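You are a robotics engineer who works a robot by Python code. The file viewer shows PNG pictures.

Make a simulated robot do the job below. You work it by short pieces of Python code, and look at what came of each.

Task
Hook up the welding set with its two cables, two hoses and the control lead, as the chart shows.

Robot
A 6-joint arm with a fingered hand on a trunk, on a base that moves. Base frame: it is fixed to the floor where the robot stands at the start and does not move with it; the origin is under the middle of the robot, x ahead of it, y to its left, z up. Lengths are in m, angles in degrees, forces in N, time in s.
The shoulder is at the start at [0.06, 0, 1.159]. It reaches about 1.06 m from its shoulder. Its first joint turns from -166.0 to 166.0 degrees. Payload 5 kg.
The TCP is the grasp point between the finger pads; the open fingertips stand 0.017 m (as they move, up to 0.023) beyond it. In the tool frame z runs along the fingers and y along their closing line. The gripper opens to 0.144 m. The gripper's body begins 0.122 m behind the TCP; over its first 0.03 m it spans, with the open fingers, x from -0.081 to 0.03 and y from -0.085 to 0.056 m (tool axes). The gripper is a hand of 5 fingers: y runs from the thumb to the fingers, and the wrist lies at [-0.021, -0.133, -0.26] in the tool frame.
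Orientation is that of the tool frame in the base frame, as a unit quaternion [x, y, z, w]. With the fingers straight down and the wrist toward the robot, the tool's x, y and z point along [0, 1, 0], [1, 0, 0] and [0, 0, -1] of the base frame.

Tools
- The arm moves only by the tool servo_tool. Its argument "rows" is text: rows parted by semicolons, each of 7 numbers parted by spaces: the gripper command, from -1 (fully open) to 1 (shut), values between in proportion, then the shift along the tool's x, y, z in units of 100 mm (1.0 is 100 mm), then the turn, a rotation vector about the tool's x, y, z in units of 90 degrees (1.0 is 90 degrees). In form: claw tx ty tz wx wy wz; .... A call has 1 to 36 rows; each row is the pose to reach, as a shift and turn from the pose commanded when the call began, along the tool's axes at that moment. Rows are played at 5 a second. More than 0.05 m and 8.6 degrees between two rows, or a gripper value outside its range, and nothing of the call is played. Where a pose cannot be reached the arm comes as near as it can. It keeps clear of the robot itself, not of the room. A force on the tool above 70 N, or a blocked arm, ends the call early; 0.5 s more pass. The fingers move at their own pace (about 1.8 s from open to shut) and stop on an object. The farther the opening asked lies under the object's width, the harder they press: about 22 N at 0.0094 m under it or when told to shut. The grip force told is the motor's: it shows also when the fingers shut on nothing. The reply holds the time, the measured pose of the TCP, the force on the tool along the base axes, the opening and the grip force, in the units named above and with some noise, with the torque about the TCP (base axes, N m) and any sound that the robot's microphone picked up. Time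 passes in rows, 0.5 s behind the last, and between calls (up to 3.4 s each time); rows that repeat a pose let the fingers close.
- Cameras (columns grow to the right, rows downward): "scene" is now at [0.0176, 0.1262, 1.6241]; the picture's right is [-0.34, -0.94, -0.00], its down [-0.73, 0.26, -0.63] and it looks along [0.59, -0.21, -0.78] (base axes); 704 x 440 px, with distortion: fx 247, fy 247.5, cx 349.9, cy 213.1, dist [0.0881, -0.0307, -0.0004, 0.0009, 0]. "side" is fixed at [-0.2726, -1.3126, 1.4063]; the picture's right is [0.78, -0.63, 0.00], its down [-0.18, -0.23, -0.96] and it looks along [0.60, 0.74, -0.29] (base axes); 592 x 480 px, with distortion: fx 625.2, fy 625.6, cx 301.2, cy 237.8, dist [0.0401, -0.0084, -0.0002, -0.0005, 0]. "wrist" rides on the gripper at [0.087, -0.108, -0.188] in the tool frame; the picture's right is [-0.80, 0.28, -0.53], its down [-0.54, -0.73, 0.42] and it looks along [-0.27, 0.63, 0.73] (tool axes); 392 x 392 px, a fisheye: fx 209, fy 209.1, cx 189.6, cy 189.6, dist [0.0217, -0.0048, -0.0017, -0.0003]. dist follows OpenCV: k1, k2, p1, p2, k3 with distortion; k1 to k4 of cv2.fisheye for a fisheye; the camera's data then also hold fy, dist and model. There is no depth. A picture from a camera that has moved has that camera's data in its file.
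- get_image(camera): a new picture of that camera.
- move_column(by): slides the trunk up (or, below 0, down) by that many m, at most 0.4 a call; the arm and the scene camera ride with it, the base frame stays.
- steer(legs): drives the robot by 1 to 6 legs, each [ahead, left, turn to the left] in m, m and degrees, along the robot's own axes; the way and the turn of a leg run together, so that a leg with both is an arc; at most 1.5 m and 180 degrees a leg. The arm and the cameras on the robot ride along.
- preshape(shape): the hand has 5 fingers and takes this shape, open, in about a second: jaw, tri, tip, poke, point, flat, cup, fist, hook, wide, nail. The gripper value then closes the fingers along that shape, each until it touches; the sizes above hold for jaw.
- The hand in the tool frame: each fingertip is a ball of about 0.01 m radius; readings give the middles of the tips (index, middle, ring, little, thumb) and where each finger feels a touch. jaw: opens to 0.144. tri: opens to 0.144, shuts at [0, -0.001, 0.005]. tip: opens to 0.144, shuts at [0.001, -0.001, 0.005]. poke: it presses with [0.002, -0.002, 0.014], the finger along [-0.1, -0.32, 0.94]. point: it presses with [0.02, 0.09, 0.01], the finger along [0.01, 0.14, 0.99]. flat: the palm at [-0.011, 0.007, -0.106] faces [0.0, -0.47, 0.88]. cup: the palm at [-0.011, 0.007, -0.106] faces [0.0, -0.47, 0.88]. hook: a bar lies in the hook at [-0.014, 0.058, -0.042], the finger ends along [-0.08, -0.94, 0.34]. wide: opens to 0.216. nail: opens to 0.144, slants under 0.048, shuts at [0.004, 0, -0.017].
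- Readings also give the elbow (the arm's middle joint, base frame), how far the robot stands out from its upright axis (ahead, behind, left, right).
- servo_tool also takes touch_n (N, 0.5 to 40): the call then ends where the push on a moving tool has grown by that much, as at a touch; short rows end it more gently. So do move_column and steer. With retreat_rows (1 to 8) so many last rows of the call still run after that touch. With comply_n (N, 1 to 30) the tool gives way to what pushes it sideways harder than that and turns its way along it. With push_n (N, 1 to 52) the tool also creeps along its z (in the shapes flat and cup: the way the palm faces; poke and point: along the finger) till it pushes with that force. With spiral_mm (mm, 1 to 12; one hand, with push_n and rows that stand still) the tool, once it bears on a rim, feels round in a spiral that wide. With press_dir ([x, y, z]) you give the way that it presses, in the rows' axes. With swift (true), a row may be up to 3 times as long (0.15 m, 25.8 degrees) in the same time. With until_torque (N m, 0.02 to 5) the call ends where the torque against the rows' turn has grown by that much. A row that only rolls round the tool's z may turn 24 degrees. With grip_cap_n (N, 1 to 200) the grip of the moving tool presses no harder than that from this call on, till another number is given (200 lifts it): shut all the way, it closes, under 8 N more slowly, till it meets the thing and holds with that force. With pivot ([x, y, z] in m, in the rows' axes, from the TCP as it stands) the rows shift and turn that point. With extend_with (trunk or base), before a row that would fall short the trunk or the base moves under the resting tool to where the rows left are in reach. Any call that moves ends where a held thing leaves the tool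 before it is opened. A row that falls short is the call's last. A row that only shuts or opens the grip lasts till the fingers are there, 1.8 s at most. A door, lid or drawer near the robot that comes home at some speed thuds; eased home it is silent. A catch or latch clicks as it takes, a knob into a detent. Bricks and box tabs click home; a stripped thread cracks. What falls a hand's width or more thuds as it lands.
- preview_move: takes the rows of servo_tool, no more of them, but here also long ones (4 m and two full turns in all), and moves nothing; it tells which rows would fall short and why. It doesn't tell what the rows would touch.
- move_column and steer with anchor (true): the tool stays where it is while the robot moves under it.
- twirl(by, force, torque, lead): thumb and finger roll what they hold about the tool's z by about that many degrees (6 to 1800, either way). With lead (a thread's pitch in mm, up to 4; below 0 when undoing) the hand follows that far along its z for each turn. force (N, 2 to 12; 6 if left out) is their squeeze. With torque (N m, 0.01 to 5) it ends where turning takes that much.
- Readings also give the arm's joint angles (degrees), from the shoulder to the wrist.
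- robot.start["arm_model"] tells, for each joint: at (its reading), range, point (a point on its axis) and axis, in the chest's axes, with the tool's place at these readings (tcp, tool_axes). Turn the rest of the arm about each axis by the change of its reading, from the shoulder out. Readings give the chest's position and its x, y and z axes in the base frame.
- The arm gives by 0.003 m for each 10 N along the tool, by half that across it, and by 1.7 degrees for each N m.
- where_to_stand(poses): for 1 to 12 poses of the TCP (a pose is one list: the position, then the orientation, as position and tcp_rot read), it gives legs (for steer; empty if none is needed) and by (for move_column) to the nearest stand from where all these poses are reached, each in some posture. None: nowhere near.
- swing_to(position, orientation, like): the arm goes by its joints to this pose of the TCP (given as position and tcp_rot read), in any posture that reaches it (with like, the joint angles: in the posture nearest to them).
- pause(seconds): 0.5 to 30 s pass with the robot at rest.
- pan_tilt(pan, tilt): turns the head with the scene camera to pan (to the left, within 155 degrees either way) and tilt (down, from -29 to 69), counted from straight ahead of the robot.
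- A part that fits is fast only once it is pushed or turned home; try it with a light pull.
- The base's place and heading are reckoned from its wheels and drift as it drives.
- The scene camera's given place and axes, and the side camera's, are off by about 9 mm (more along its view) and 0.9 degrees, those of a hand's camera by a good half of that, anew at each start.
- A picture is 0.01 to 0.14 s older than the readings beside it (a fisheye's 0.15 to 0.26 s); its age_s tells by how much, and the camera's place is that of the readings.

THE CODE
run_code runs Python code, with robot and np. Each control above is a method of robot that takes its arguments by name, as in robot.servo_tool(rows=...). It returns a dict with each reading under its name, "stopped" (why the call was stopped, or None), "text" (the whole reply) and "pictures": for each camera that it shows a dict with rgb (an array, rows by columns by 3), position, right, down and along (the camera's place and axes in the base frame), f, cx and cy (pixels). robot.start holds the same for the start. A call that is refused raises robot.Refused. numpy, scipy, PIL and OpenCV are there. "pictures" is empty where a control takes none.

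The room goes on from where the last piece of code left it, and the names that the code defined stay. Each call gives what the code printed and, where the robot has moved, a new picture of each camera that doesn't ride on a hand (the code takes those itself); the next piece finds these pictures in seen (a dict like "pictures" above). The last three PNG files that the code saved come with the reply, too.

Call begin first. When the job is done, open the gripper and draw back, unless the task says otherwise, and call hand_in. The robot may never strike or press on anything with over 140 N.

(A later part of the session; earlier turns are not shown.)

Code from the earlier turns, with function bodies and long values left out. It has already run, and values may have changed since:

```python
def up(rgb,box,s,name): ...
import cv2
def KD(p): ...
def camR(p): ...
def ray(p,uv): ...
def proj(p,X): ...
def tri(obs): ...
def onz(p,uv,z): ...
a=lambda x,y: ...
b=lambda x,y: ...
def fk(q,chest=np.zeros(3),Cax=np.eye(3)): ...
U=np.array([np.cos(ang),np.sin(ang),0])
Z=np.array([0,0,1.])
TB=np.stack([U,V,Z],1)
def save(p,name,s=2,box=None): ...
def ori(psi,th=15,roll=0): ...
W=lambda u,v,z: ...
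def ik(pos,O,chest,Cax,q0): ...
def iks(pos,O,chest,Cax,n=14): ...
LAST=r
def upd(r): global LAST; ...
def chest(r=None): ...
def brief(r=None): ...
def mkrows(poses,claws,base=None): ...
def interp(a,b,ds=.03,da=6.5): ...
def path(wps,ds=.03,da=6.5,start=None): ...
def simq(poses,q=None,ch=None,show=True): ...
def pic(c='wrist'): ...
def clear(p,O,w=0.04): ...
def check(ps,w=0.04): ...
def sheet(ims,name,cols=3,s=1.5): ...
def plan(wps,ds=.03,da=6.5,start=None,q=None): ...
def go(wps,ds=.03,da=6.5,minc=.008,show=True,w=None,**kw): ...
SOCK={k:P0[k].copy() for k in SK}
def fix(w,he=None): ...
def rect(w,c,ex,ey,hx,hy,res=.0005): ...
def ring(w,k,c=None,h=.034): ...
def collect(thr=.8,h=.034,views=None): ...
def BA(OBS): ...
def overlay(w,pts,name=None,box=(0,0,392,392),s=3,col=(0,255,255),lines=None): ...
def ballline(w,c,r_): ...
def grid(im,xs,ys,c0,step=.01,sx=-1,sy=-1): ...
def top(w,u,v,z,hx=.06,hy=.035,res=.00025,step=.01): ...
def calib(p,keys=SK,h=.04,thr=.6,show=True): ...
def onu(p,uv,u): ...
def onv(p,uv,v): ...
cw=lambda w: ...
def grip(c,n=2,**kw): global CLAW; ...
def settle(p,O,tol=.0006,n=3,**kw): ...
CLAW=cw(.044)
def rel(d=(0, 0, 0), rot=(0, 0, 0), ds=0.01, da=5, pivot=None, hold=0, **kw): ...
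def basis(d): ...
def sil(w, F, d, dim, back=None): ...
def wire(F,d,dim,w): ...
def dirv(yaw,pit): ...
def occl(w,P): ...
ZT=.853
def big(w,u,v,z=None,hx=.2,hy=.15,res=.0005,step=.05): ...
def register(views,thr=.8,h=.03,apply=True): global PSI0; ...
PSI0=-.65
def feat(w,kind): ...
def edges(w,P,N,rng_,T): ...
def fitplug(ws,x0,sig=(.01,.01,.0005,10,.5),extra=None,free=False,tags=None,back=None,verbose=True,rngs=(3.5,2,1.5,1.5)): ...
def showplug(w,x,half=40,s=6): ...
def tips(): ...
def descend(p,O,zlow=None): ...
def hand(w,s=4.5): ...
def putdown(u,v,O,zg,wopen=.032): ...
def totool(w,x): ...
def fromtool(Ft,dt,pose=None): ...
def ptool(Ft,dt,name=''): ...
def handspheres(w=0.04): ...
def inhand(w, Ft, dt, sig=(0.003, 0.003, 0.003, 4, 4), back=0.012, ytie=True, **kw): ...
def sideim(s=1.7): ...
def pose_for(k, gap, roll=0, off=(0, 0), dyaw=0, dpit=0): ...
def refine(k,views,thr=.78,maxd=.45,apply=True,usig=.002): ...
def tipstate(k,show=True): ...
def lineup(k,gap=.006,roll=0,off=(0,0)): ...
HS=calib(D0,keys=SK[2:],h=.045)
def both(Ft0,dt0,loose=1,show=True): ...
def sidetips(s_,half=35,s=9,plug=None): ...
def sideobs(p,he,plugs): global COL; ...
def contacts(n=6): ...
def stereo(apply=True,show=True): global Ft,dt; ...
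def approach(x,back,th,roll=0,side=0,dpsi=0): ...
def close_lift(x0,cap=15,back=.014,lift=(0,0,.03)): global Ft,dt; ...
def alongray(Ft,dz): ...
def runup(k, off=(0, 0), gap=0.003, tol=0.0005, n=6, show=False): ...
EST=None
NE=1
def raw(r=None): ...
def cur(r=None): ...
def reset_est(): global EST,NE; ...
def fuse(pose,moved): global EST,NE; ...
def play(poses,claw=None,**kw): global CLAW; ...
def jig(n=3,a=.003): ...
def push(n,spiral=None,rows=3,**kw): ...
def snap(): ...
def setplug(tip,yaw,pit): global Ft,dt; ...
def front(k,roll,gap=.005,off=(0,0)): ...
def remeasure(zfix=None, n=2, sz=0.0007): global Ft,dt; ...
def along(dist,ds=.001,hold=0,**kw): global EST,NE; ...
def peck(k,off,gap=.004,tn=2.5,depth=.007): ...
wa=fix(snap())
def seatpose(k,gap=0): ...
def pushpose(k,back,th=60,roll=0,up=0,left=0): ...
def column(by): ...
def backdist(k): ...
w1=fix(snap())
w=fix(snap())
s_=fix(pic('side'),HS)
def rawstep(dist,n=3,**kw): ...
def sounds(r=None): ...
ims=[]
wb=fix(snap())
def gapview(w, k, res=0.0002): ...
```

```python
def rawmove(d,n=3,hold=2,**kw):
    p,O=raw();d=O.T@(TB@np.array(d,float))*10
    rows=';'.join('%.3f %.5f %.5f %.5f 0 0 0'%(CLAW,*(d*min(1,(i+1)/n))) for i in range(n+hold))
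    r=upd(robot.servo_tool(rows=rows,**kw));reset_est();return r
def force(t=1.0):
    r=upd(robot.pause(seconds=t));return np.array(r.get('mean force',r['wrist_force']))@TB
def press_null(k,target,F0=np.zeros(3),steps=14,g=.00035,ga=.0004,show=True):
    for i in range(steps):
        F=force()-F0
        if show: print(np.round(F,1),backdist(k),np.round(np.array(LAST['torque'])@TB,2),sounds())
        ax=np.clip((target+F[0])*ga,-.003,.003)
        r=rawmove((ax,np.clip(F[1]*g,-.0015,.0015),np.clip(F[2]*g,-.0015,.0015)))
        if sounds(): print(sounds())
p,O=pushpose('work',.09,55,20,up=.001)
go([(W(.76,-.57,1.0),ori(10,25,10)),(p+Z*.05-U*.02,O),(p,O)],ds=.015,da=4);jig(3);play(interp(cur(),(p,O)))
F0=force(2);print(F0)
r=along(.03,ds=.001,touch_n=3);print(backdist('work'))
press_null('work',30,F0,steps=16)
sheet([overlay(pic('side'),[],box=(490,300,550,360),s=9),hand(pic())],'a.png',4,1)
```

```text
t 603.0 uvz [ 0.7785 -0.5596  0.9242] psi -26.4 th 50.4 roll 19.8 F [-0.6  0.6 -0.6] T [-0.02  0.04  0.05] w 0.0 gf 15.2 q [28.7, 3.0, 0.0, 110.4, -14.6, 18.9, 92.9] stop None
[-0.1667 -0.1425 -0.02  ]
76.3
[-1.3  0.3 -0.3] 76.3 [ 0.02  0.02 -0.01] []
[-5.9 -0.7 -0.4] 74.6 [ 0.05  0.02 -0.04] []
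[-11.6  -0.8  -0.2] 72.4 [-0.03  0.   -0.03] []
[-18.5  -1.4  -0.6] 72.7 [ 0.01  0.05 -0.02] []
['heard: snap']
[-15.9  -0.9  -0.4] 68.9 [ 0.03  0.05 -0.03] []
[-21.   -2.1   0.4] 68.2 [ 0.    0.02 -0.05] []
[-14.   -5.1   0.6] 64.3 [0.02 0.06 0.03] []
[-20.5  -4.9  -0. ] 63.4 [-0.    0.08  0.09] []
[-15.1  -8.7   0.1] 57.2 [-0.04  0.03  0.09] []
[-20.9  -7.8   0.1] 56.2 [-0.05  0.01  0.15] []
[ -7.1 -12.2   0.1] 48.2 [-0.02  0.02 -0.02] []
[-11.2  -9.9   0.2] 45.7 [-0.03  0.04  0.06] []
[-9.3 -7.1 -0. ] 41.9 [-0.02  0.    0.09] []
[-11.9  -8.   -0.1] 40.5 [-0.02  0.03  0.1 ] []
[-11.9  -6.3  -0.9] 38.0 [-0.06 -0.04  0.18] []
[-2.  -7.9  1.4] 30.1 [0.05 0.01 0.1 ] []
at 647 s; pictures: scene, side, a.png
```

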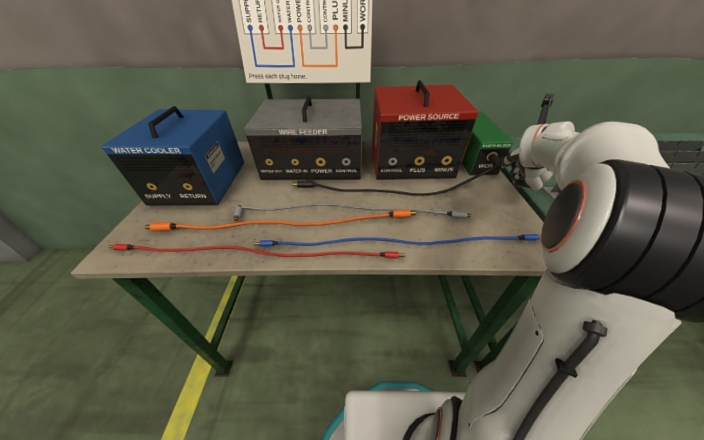

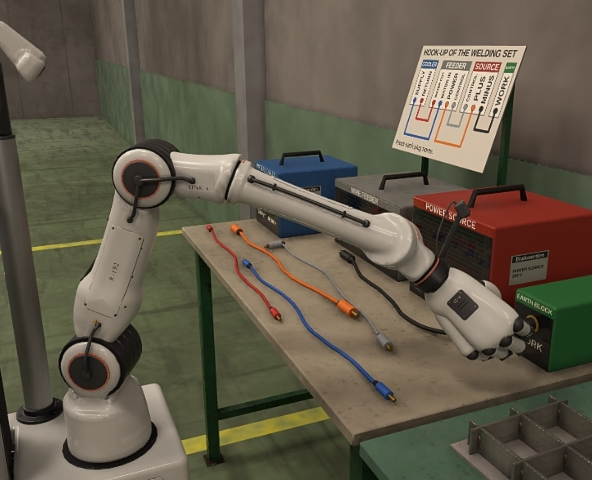

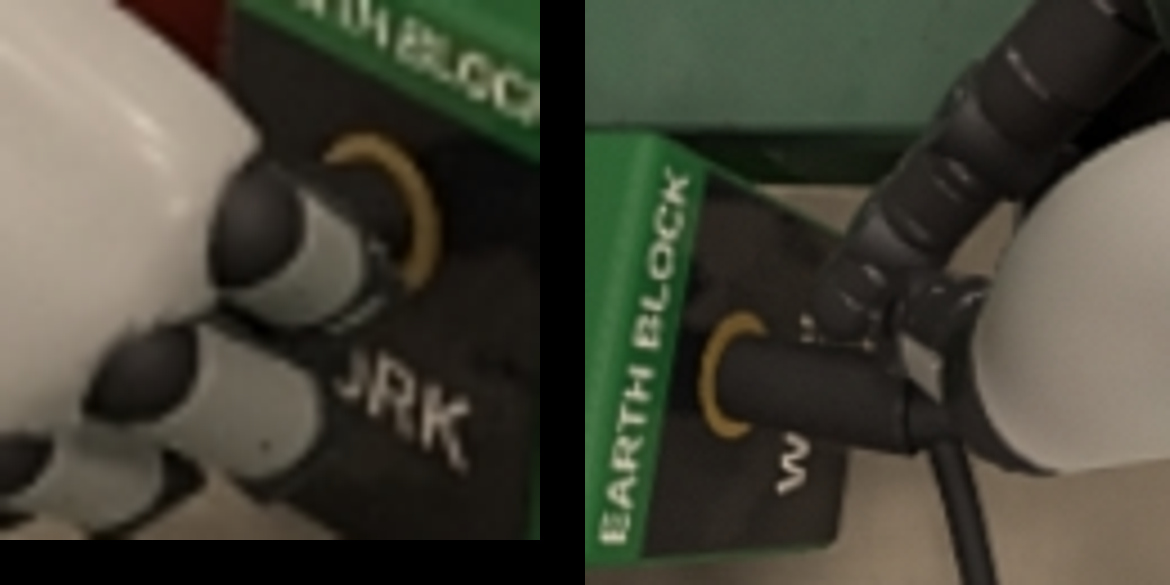

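```python
rawmove((-.002,-.008,0),4);print(force())
rawmove((-.03,-.004,0),8);print(force())
rawmove((-.03,0,0),5);print(force())
go([(W(.76,-.57,1.0),ori(10,25,10)),(W(.79,-.60,.975),ori(0,5,15))],ds=.015,da=4);jig(1);wb=fix(snap())
sheet([gapview(wb,'work'),overlay(pic('side'),[],box=(490,300,550,360),s=4)],'a.png',2,2)
```

```text
[-0.2125  0.1567 -0.16  ]
[ 0.3186  0.2286 -0.14  ]
[-0.14   -0.0201 -0.1   ]
t 660.2 uvz [ 0.7931 -0.5994  0.9758] psi -1.3 th 4.9 roll 14.8 F [-0.2  0.1  0.7] T [-0.01  0.02 -0.01] w 0.0 gf 14.2 q [24.9, 42.7, 0.0, 30.3, -55.8, 113.8, 26.2] stop None
camera ahead of panel by -0.008, dist 0.264
at 662 s; pictures: scene, side, a.png
```

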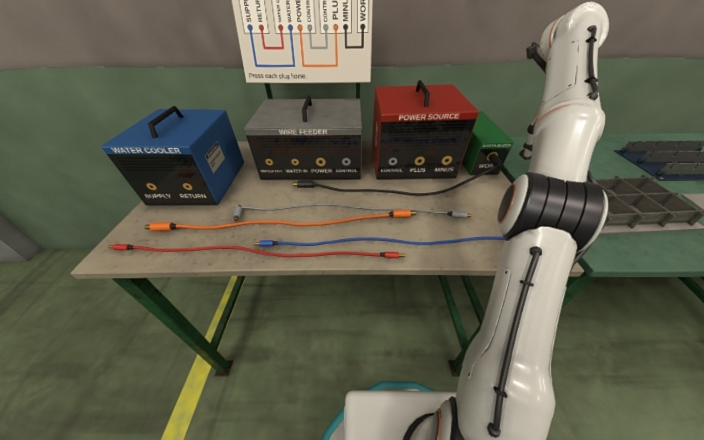

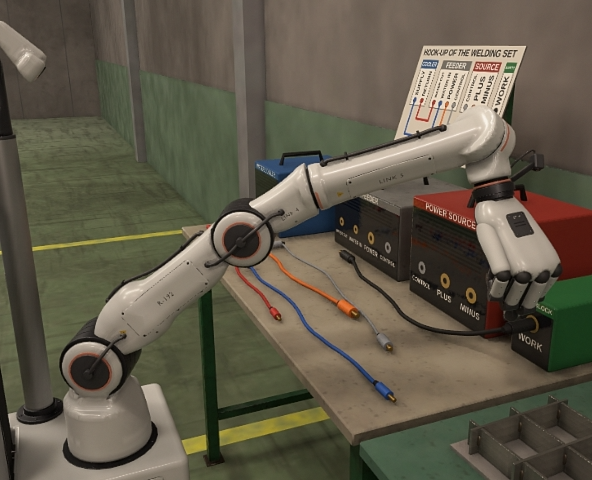

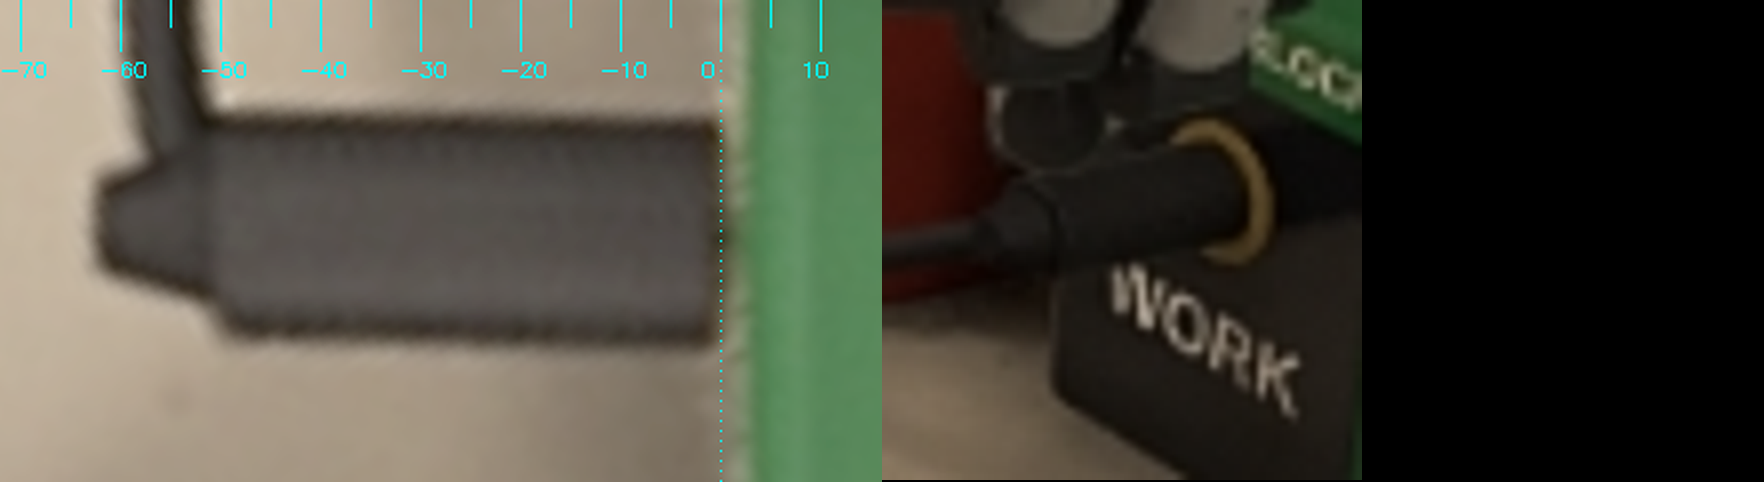

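```python
go([(W(.72,-.52,1.0),ori(10,13,5))],ds=.015,da=4);column(.12)
upd(robot.preshape(shape='tri'));grip(cw(.034),grip_cap_n=15)
go([(W(.70,-.2,1.02),ori(50,10)),(W(.74,.0,.95),ori(80,5))]);jig(1);wa=fix(snap())
sheet([big(wa,.75,.05),overlay(wa,[],s=1.6)],'a.png',2,1)
```

```text
t 665.0 uvz [ 0.7202 -0.519   1.001 ] psi 9.0 th 12.8 roll 5.2 F [-0.4 -0.2 -0.5] T [-0.04 -0.01  0.  ] w 0.0 gf 14.7 q [19.4, 7.1, 0.0, 81.9, -45.9, 78.1, 47.6] stop None
t 667.0 uvz [ 0.7199 -0.519   1.1212] psi 9.0 th 12.8 roll 5.2 F [ 0.9 -0.3 -0.5] T [-0.04  0.03  0.  ] w 0.0 gf 14.4 q [19.4, 7.2, 0.0, 81.7, -45.9, 78.3, 47.4] stop None
t 675.8 uvz [0.7425 0.0005 0.9515] psi 79.9 th 5.1 roll 0.1 F [0.3 0.1 0.1] T [ 0.03 -0.    0.  ] w 0.032 gf 0.0 q [-28.5, 11.4, 0.0, 100.6, -42.0, 45.4, 46.9] stop None
at 677 s; pictures: scene, side, a.png
```

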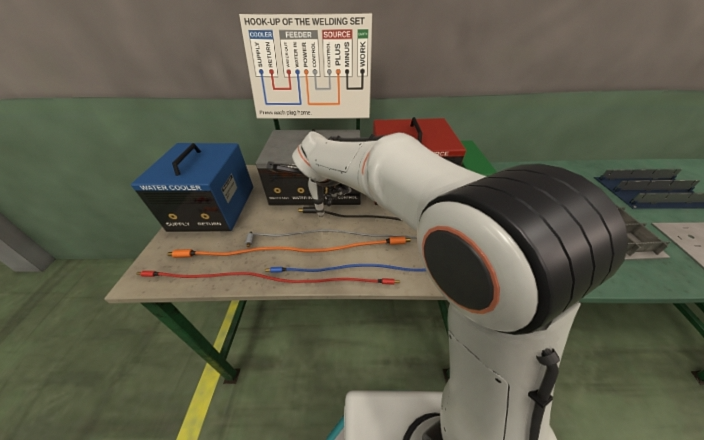

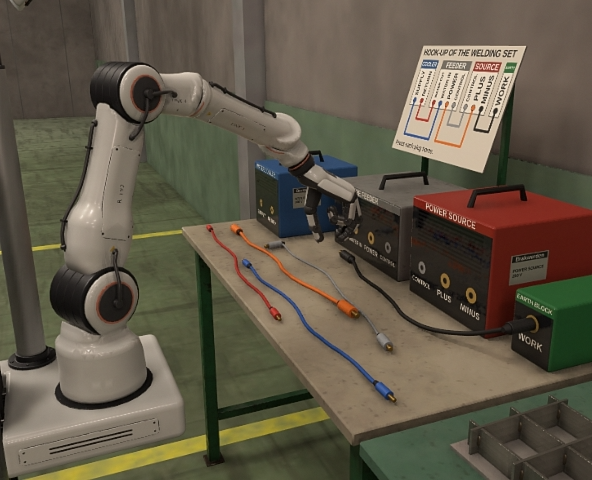

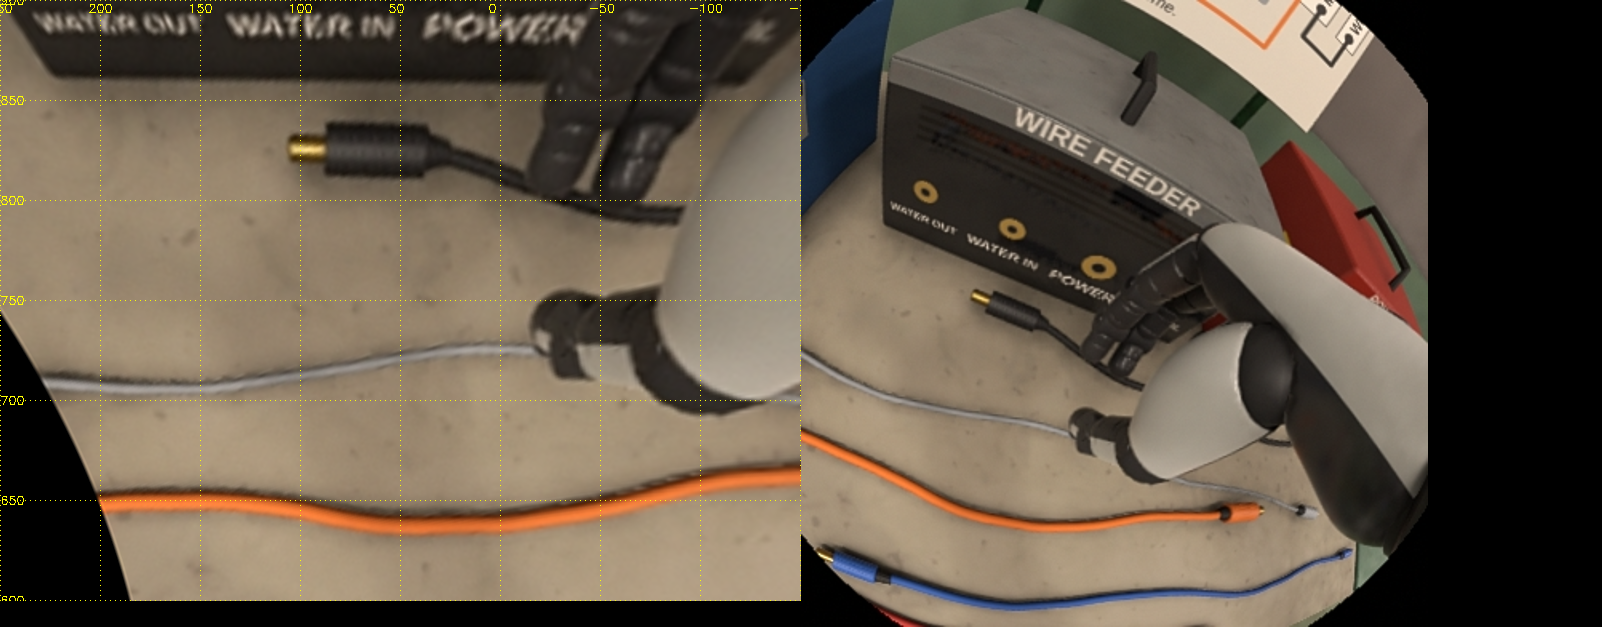

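```python
def descend(p,O,zlow=None):
    go([(W(p[0],p[1],ZT+.045),O)],ds=.02,show=False,minc=.003);jig(2)
    play(interp(cur(),(W(p[0],p[1],ZT+.027),O),ds=.006))
    global EST,NE
    p0,O0=cur();ne=NE
    r=play(interp(cur(),(W(p[0],p[1],ZT+.008),O),ds=.0012),touch_n=2)
    if r['stopped']: EST=(W(p[0],p[1],raw()[0][2]),O0);NE=2
    brief()
upd(robot.preshape(shape='tip'));grip(cw(.024),grip_cap_n=5)
O=ori(84,3,-4);pg=(.787,-.075)
print(clear(W(pg[0],pg[1],.868),O,.01))
go([(W(pg[0],pg[1],.93),O)],minc=.002)
descend(pg,O)
grip(cw(.006),2,grip_cap_n=5);brief();tips()
w=fix(snap());ims=[overlay(w,[],s=1.6)]
rel((-.04,0,.001),ds=.004);brief();w=fix(snap());ims+=[big(w,.76,.03,hx=.15)]
sheet(ims,'a.png',2,1)
```

```text
((0.015, 'feed', 6), -0.0015)
t 682.4 uvz [ 0.7858 -0.077   0.9307] psi 84.2 th 2.7 roll -4.3 F [ 0.2  0.4 -0.2] T [-0.04 -0.02 -0.03] w 0.0225 gf 0.0 q [-19.2, 12.1, 0.0, 104.1, -39.0, 32.5, 40.0] stop None
t 688.8 uvz [ 0.7878 -0.0741  0.8683] psi 84.3 th 3.1 roll -4.2 F [ 0.6 -0.2  1. ] T [0.02 0.02 0.  ] w 0.0224 gf 0.1 q [-19.5, 16.6, 0.0, 107.5, -47.3, 24.8, 53.8] stop stopped in row 11: the force on the tool changed by as much as was asked; the commanded pose now lies on the row's line, as far along as the tool got
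   >> touch: [-, -, -, -, [0.0048, -0.0271, 0.0178]]
   >> stopped in row 11: the force on the tool changed by as much as was asked; the commanded pose now lies on the row's line, as far along as the tool got
t 690.4 uvz [ 0.7878 -0.0743  0.8681] psi 84.2 th 3.0 roll -4.2 F [ 0.1 -0.1  0.5] T [0.01 0.01 0.  ] w 0.0038 gf 0.1 q [-19.5, 16.6, 0.0, 107.5, -47.5, 24.8, 53.9] stop None
   tips [[0.0007, 0.0128, 0.0063], [-0.0115, -0.0055, -0.0674], [-0.0001, -0.0139, 0.0043]]
t 693.6 uvz [ 0.7473 -0.074   0.8699] psi 84.4 th 2.9 roll -4.5 F [0.2 1.3 2.1] T [ 0.02 -0.03  0.03] w 0.0047 gf 0.3 q [-21.2, 10.9, 0.0, 115.0, -52.3, 24.3, 60.3] stop None
at 694 s; pictures: scene, side, a.png
```

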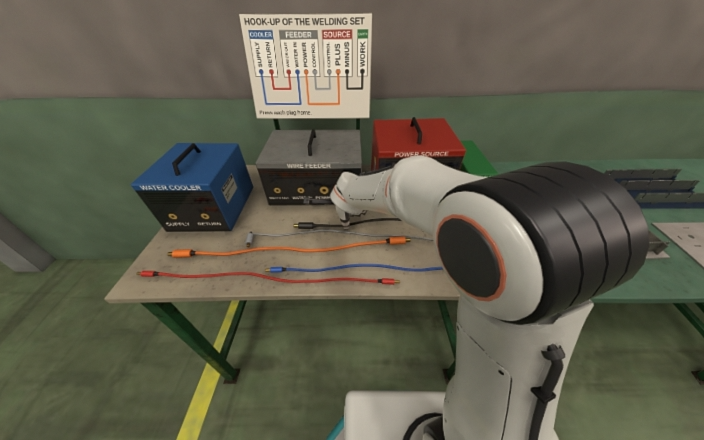

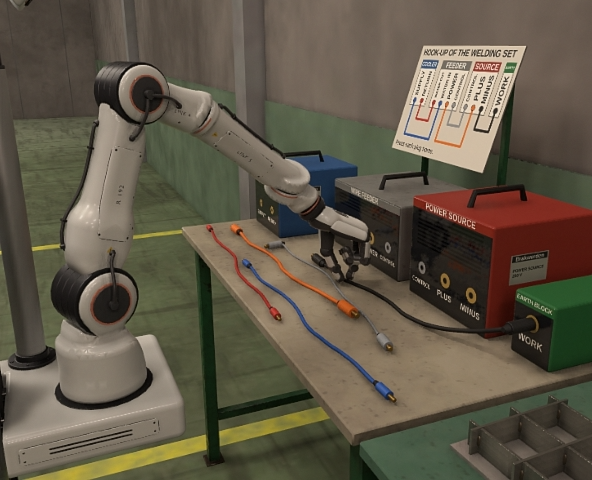

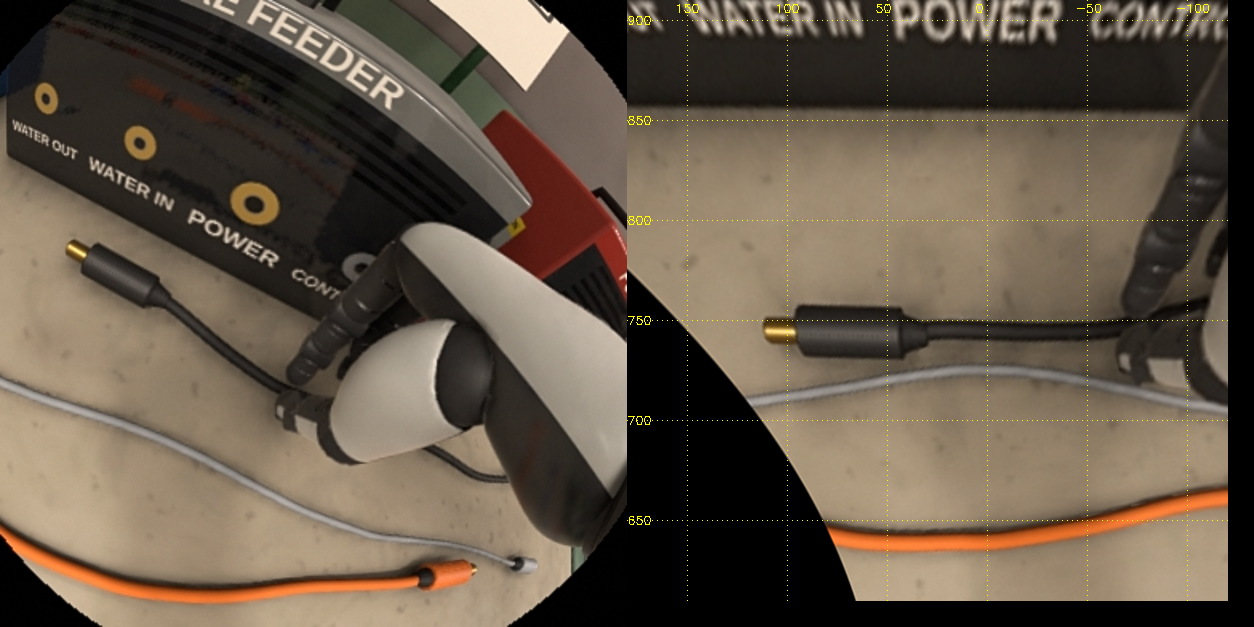

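```python
rel((.015,0,.0003),ds=.003);brief();w=fix(snap());ims=[big(w,.76,.03,hx=.15)]
grip(cw(.022),2);rel((0,0,.02),ds=.005);rel((0,0,.06),ds=.02)
upd(robot.preshape(shape='tri'));grip(cw(.033),grip_cap_n=15)
go([(W(.76,.02,.93),ori(88,2))]);jig(1);wa=fix(snap());ims+=[big(wa,.76,.03,hx=.15)]
sheet(ims,'a.png',2,1)
```

```text
t 696.0 uvz [ 0.7636 -0.0747  0.8703] psi 84.2 th 3.0 roll -4.2 F [-0.8  0.8  1.4] T [0.05 0.02 0.01] w 0.0046 gf 0.0 q [-20.4, 13.2, 0.0, 112.0, -50.0, 24.5, 57.4] stop None
t 705.3 uvz [0.7578 0.0209 0.9302] psi 87.9 th 1.7 roll 0.2 F [-0.2  0.  -0.4] T [ 0.05 -0.05  0.02] w 0.0303 gf 0.0 q [-28.9, 16.2, 0.0, 97.0, -39.4, 42.7, 38.5] stop None
at 707 s; pictures: scene, side, a.png
```

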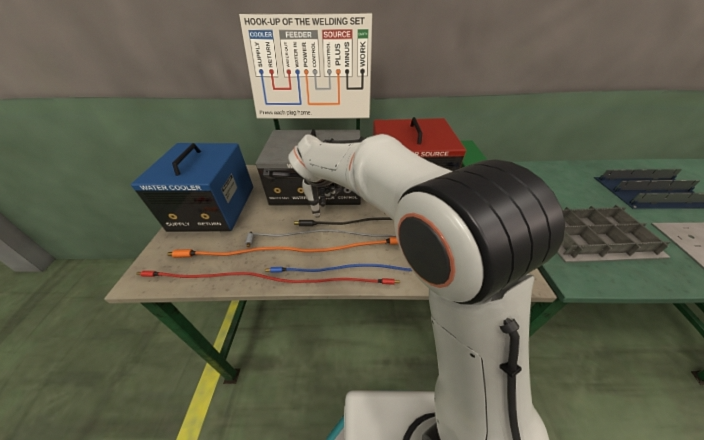

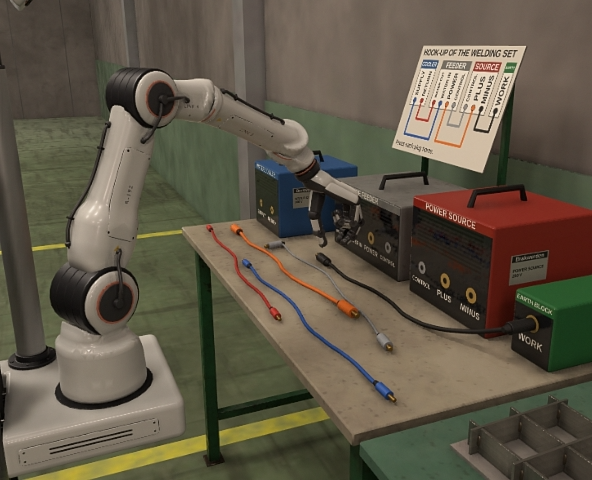

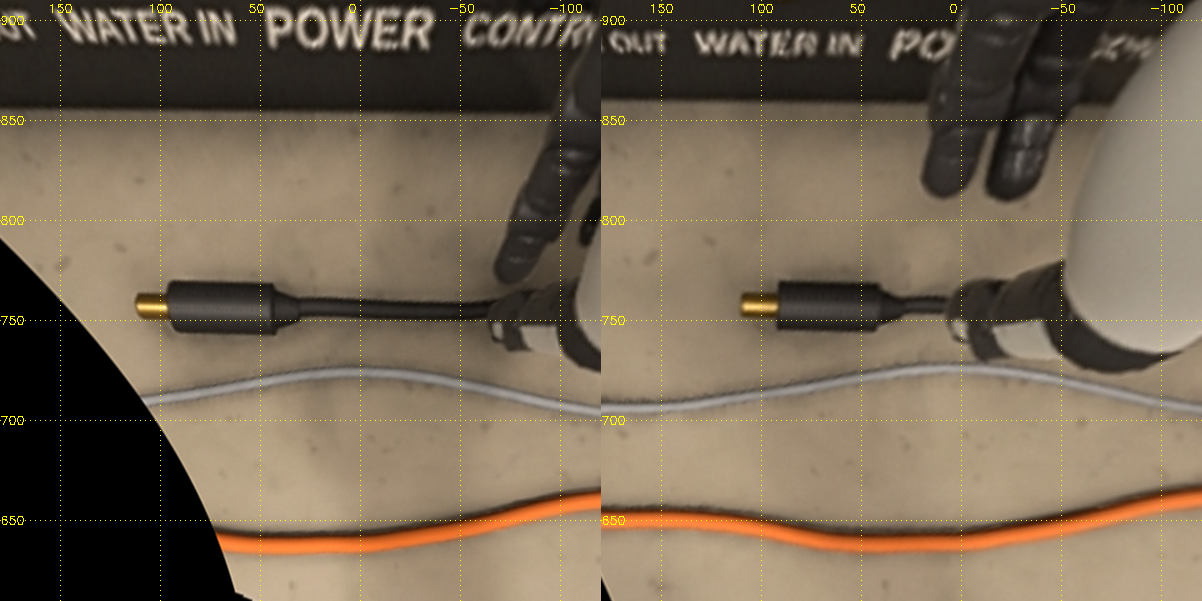

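```python
COL='black';xb=fitplug([wa],[.755,.092,ZT+.0115,90,0],back=.035,rngs=(5,3,2,1.5))
O=approach(xb,.031,3,side=.0015)
w0=fix(snap());x0=fitplug([w0],xb,back=.02);ptool(*totool(w0,x0))
ims=close_lift(x0,cap=18,lift=(0,0,.03))
contacts()
sheet(ims,'a.png',4,1)
```

```text
plug black [ 0.7562  0.0922  0.8644 88.3242 -0.0964] n [62] cost 6.0 
clear ((0.0305, 'feed', 6), 0.0005)
t 713.8 uvz [0.7579 0.0619 0.8686] psi 88.2 th 3.1 roll -0.1 F [0.1 1.  1.1] T [-0.01 -0.02  0.04] w 0.0306 gf 0.2 q [-32.2, 22.2, 0.0, 98.1, -44.5, 36.0, 51.3] stop stopped in row 13: the force on the tool changed by as much as was asked; the commanded pose now lies on the row's line, as far along as the tool got
   >> touch: [-, [-0.0181, 0.0214, 0.0173], -, -, -]
   >> stopped in row 13: the force on the tool changed by as much as was asked; the commanded pose now lies on the row's line, as far along as the tool got
plug black [ 0.7562  0.0931  0.8644 88.4122 -0.1155] n [48] cost 2.4 
   in hand  F mm [31.7 -1.5  5.9] yaw(y) -0.1 pitch(z) 3.1 axis at x=0 [ 0.  -1.5  4.2]
t 716.0 uvz [0.7569 0.0604 0.8675] psi 88.3 th 3.0 roll -0.1 F [0.2 0.2 1.2] T [ 0.03 -0.    0.01] w 0.0182 gf 18.2 q [-32.1, 22.1, 0.0, 98.3, -44.4, 35.9, 51.2] stop None
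   >> touch: [[0.0122, 0.011, 0.0056], [-0.0141, 0.013, 0.0052], -, -, [0.0014, -0.0122, 0.0049]]
   tips [[0.012, 0.0186, 0.0062], [-0.0139, 0.0203, 0.0057], [0.0001, -0.0198, 0.0034]]
plug black [ 0.7558  0.0931  0.8645 91.4604 -0.0505] n [42] cost 3.2 
   in hand  F mm [31.6 -2.   5.8] yaw(y) -3.2 pitch(z) 3.1 axis at x=0 [ 0.  -0.2  4.1]
t 718.2 uvz [0.7576 0.0612 0.897 ] psi 88.1 th 3.1 roll 0.0 F [-0.3 -0.2  0.1] T [-0.04 -0.03  0.02] w 0.0182 gf 18.5 q [-32.3, 20.3, 0.0, 96.4, -42.2, 39.6, 46.5] stop None
   >> touch: [[0.0122, 0.0104, 0.0055], [-0.0129, 0.0121, 0.0055], -, -, [0.0019, -0.012, 0.0039]]
   tips [[0.012, 0.0186, 0.0062], [-0.0139, 0.0203, 0.0057], [0.0001, -0.0198, 0.0034]]
   in hand  F mm [31.4 -2.1  6.5] yaw(y) -3.3 pitch(z) 4.1 axis at x=0 [ 0.  -0.3  4.2]
   contacts [[11.8, 11.2, 5.0], [-12.9, 13.0, 5.0], [0.2, -12.2, 4.1]] tips [[13.3, 18.0, 4.5], [-13.9, 20.3, 5.7], [0.1, -19.8, 3.4]] w 18.4
at 722 s; pictures: scene, side, a.png
```

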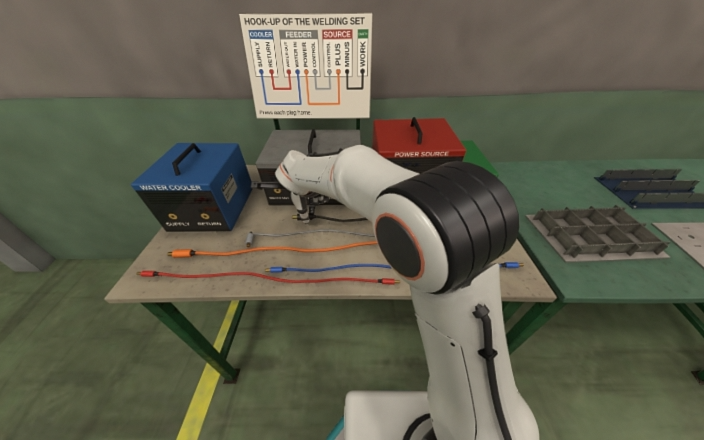

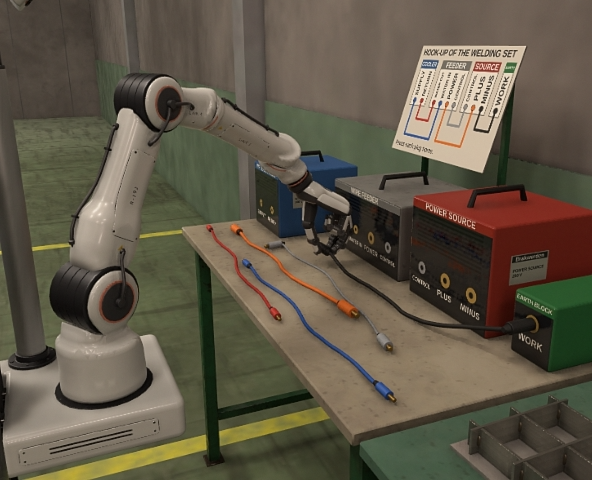

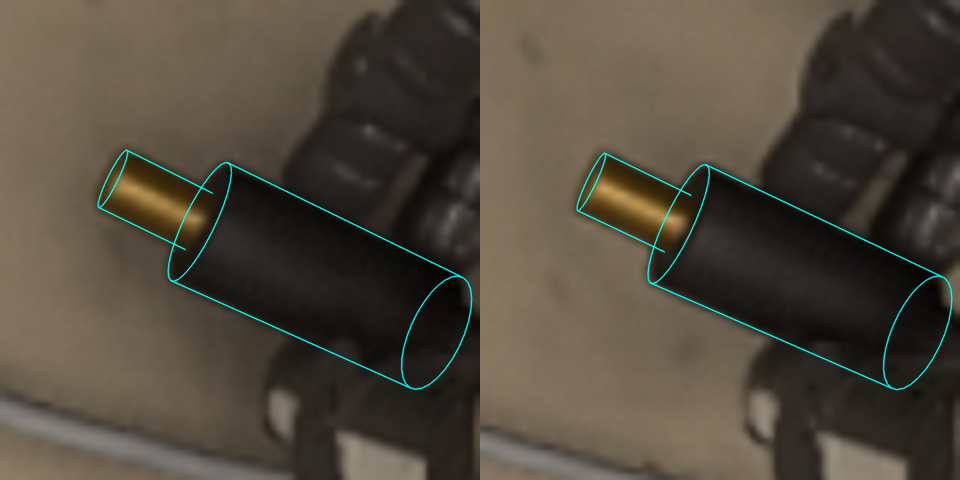

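```python
ims=[]
def sideim(s=1.8): return overlay(pic('side'),[],box=(220,150,580,460),s=s)
for (u,v,z,psi) in [(.72,-.05,1.02,70),(.70,-.22,1.06,35),(.72,-.39,1.02,0)]:
    go([(W(u,v,z),ori(psi,4))],ds=.015,da=4);ims.append(sideim())
sheet(ims,'a.png',3,1)
```

```text
t 724.6 uvz [ 0.7196 -0.0517  1.0217] psi 70.2 th 4.0 roll 0.0 F [-1.1  1.2  0.1] T [ 0.06  0.02 -0.02] w 0.0189 gf 18.5 q [-27.4, 3.8, 0.0, 99.8, -47.0, 59.7, 46.5] stop None
   >> touch: [[0.0124, 0.0114, 0.0049], [-0.012, 0.0119, 0.0049], -, -, [0.0013, -0.012, 0.0044]]
t 728.0 uvz [ 0.6995 -0.219   1.059 ] psi 35.2 th 3.9 roll -0.3 F [-0.6  0.  -0.7] T [ 0.05 -0.04  0.  ] w 0.0186 gf 18.3 q [-16.7, -0.3, 0.0, 99.2, -59.8, 80.9, 59.4] stop None
   >> touch: [[0.0123, 0.0112, 0.0054], [-0.0117, 0.0129, 0.004], -, -, [0.0009, -0.0122, 0.0047]]
t 731.0 uvz [ 0.7205 -0.3885  1.0177] psi -0.3 th 3.8 roll -0.0 F [-0.9 -0.2 -0.3] T [-0.    0.01 -0.01] w 0.0186 gf 17.8 q [-0.6, 12.1, 0.0, 90.2, -65.6, 92.4, 72.6] stop None
   >> touch: [[0.0123, 0.0109, 0.0048], [-0.0118, 0.012, 0.0057], -, -, [0.0014, -0.012, 0.0041]]
at 731 s; pictures: scene, side, a.png
```

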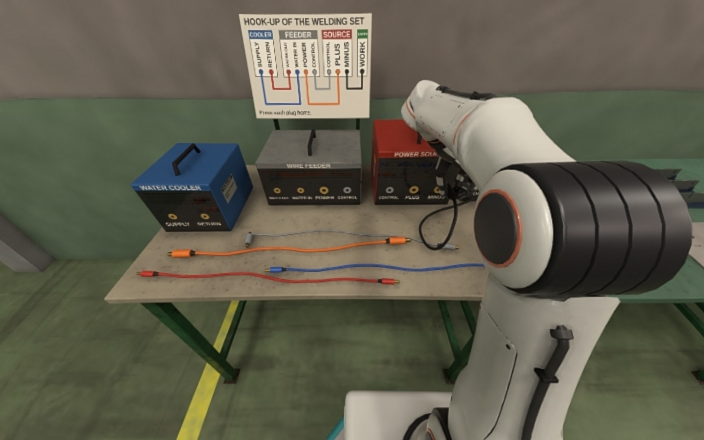

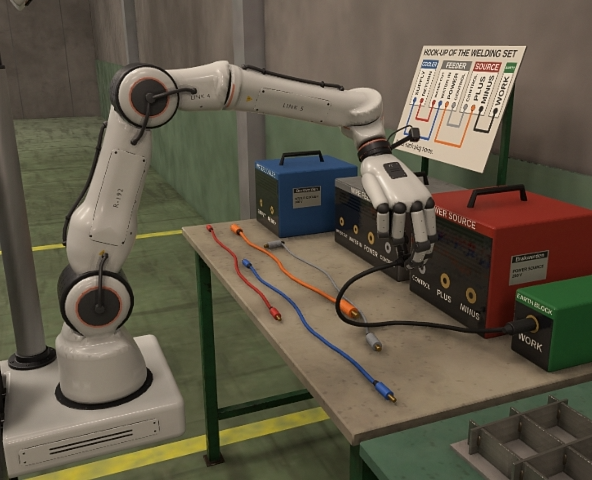

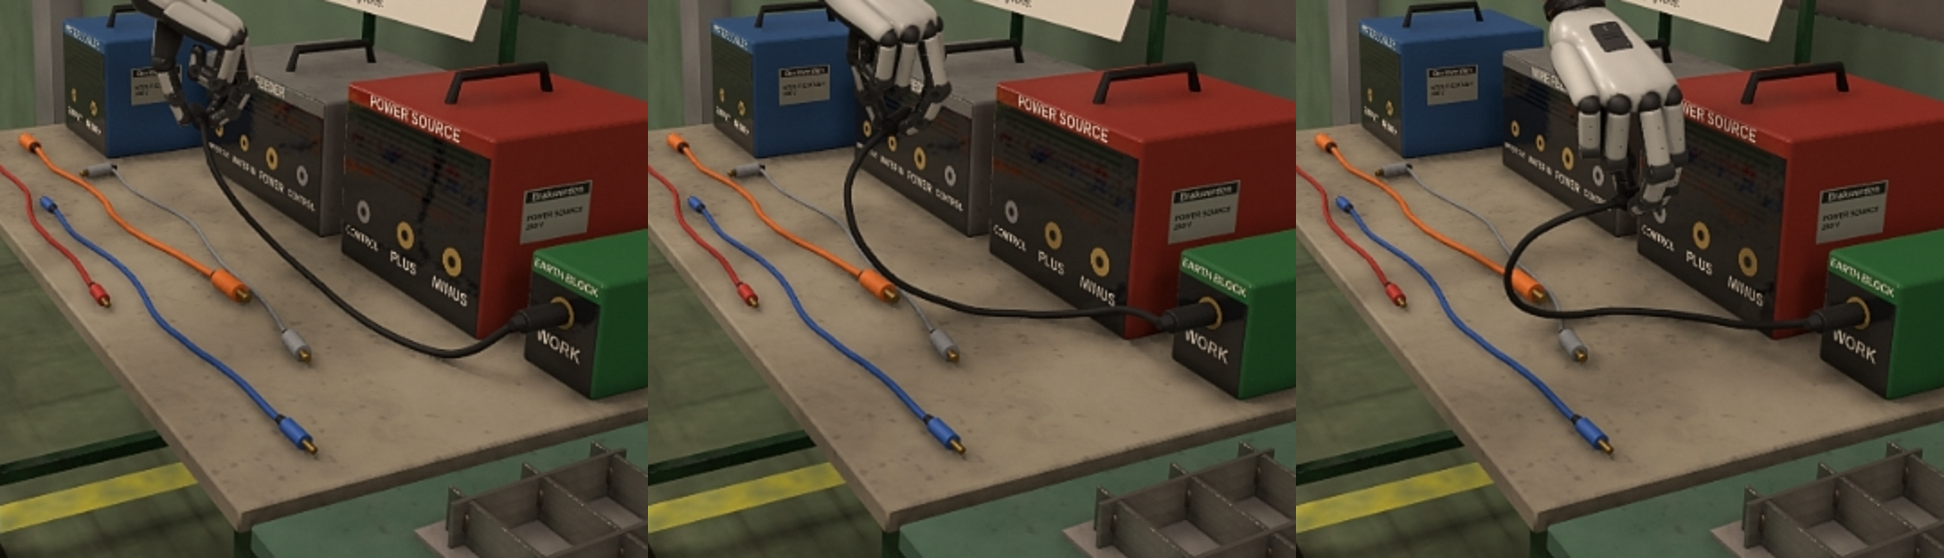

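```python
ims=[]
for (u,v,z,psi) in [(.66,-.17,1.0,60),(.62,-.22,.94,65),(.66,-.35,.935,55)]:
    go([(W(u,v,z),ori(psi,4))],ds=.015,da=4);ims.append(sideim())
sheet(ims,'a.png',3,1)
```

```text
t 735.0 uvz [ 0.6576 -0.169   0.9999] psi 59.9 th 3.9 roll -0.2 F [-1.3  0.7 -0.3] T [ 0.02  0.01 -0.06] w 0.0189 gf 17.9 q [-19.0, -9.9, 0.0, 117.4, -49.0, 56.9, 52.2] stop None
   >> touch: [[0.0119, 0.0112, 0.0046], [-0.0133, 0.0115, 0.0052], -, -, [0.001, -0.0122, 0.0037]]
t 737.5 uvz [ 0.62   -0.2206  0.9424] psi 64.9 th 3.9 roll 0.3 F [-2.2  0.5  0. ] T [ 0.01  0.05 -0.09] w 0.0188 gf 17.8 q [-10.3, -15.9, 0.0, 130.9, -41.3, 41.7, 45.9] stop None
   >> touch: [[0.012, 0.0114, 0.0054], [-0.0126, 0.0125, 0.0048], -, -, [0.0007, -0.0128, 0.0039]]
t 740.1 uvz [ 0.6641 -0.3502  0.9344] psi 55.3 th 4.1 roll -0.1 F [0.2 0.6 0.8] T [-0.    0.05 -0.03] w 0.0189 gf 18.1 q [7.2, -8.0, 0.0, 124.9, -35.2, 35.2, 38.2] stop None
   >> touch: [[0.0127, 0.0105, 0.0042], [-0.0119, 0.0113, 0.0049], -, -, [0.0004, -0.0114, 0.004]]
at 740 s; pictures: scene, side, a.png
```

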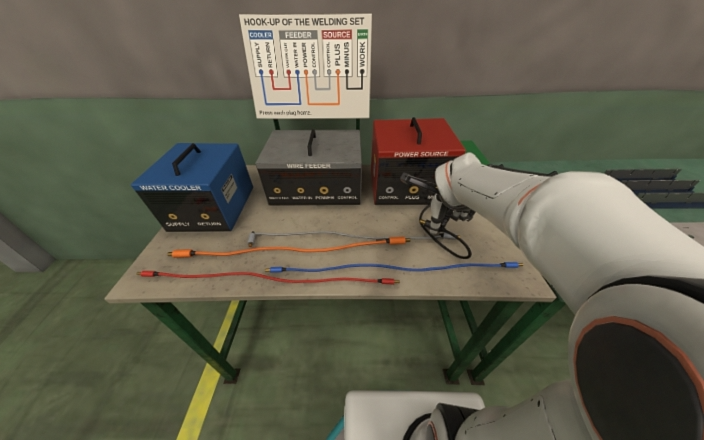

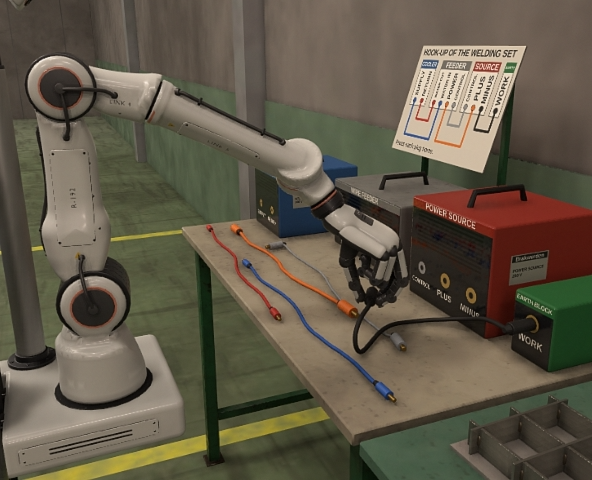

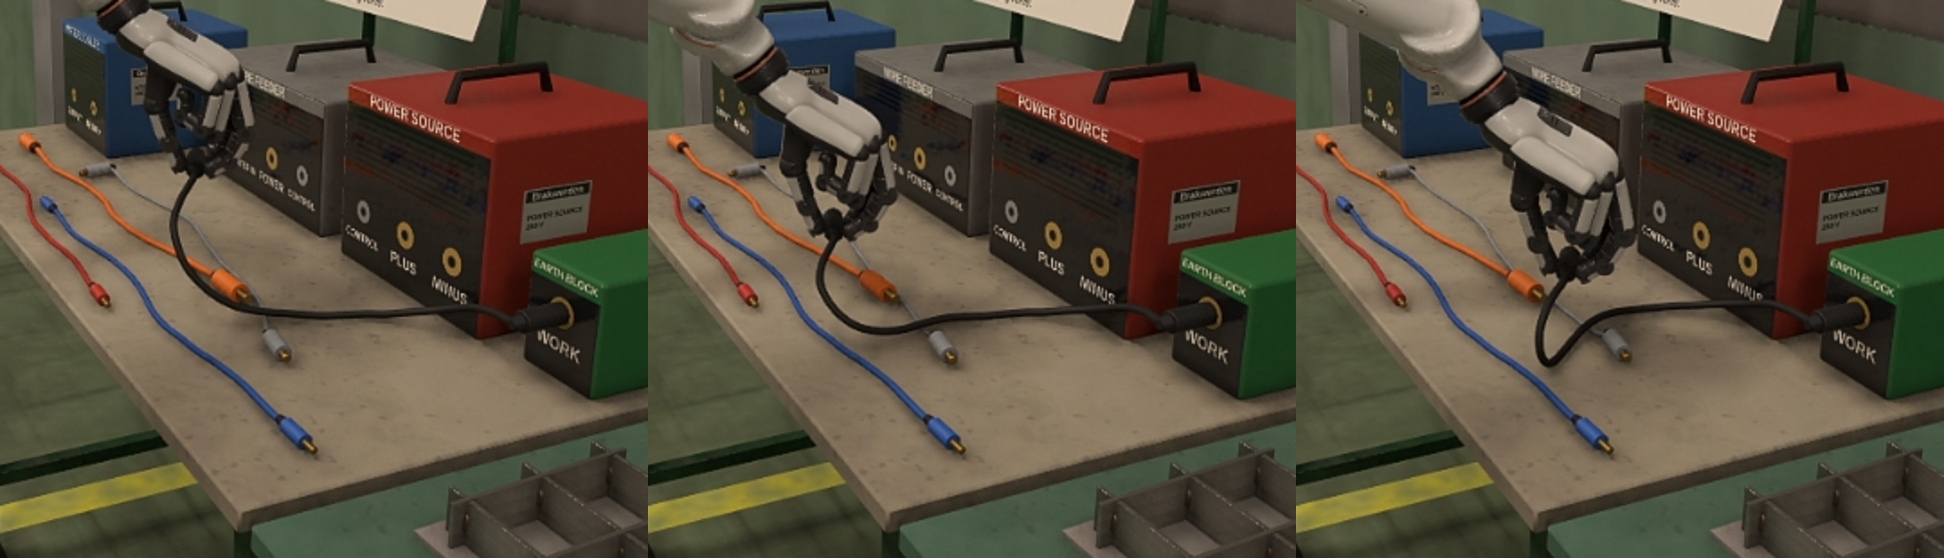

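```python
w=fix(snap());sc=pic('scene');sd_=pic('side')
sheet([overlay(sc,[],box=(370,160,520,280),s=6),overlay(sd_,[],box=(330,260,550,390),s=4.2),overlay(w,[],s=2)],'a.png',2,1)
```

```text
at 741 s; pictures: scene, side, a.png
```

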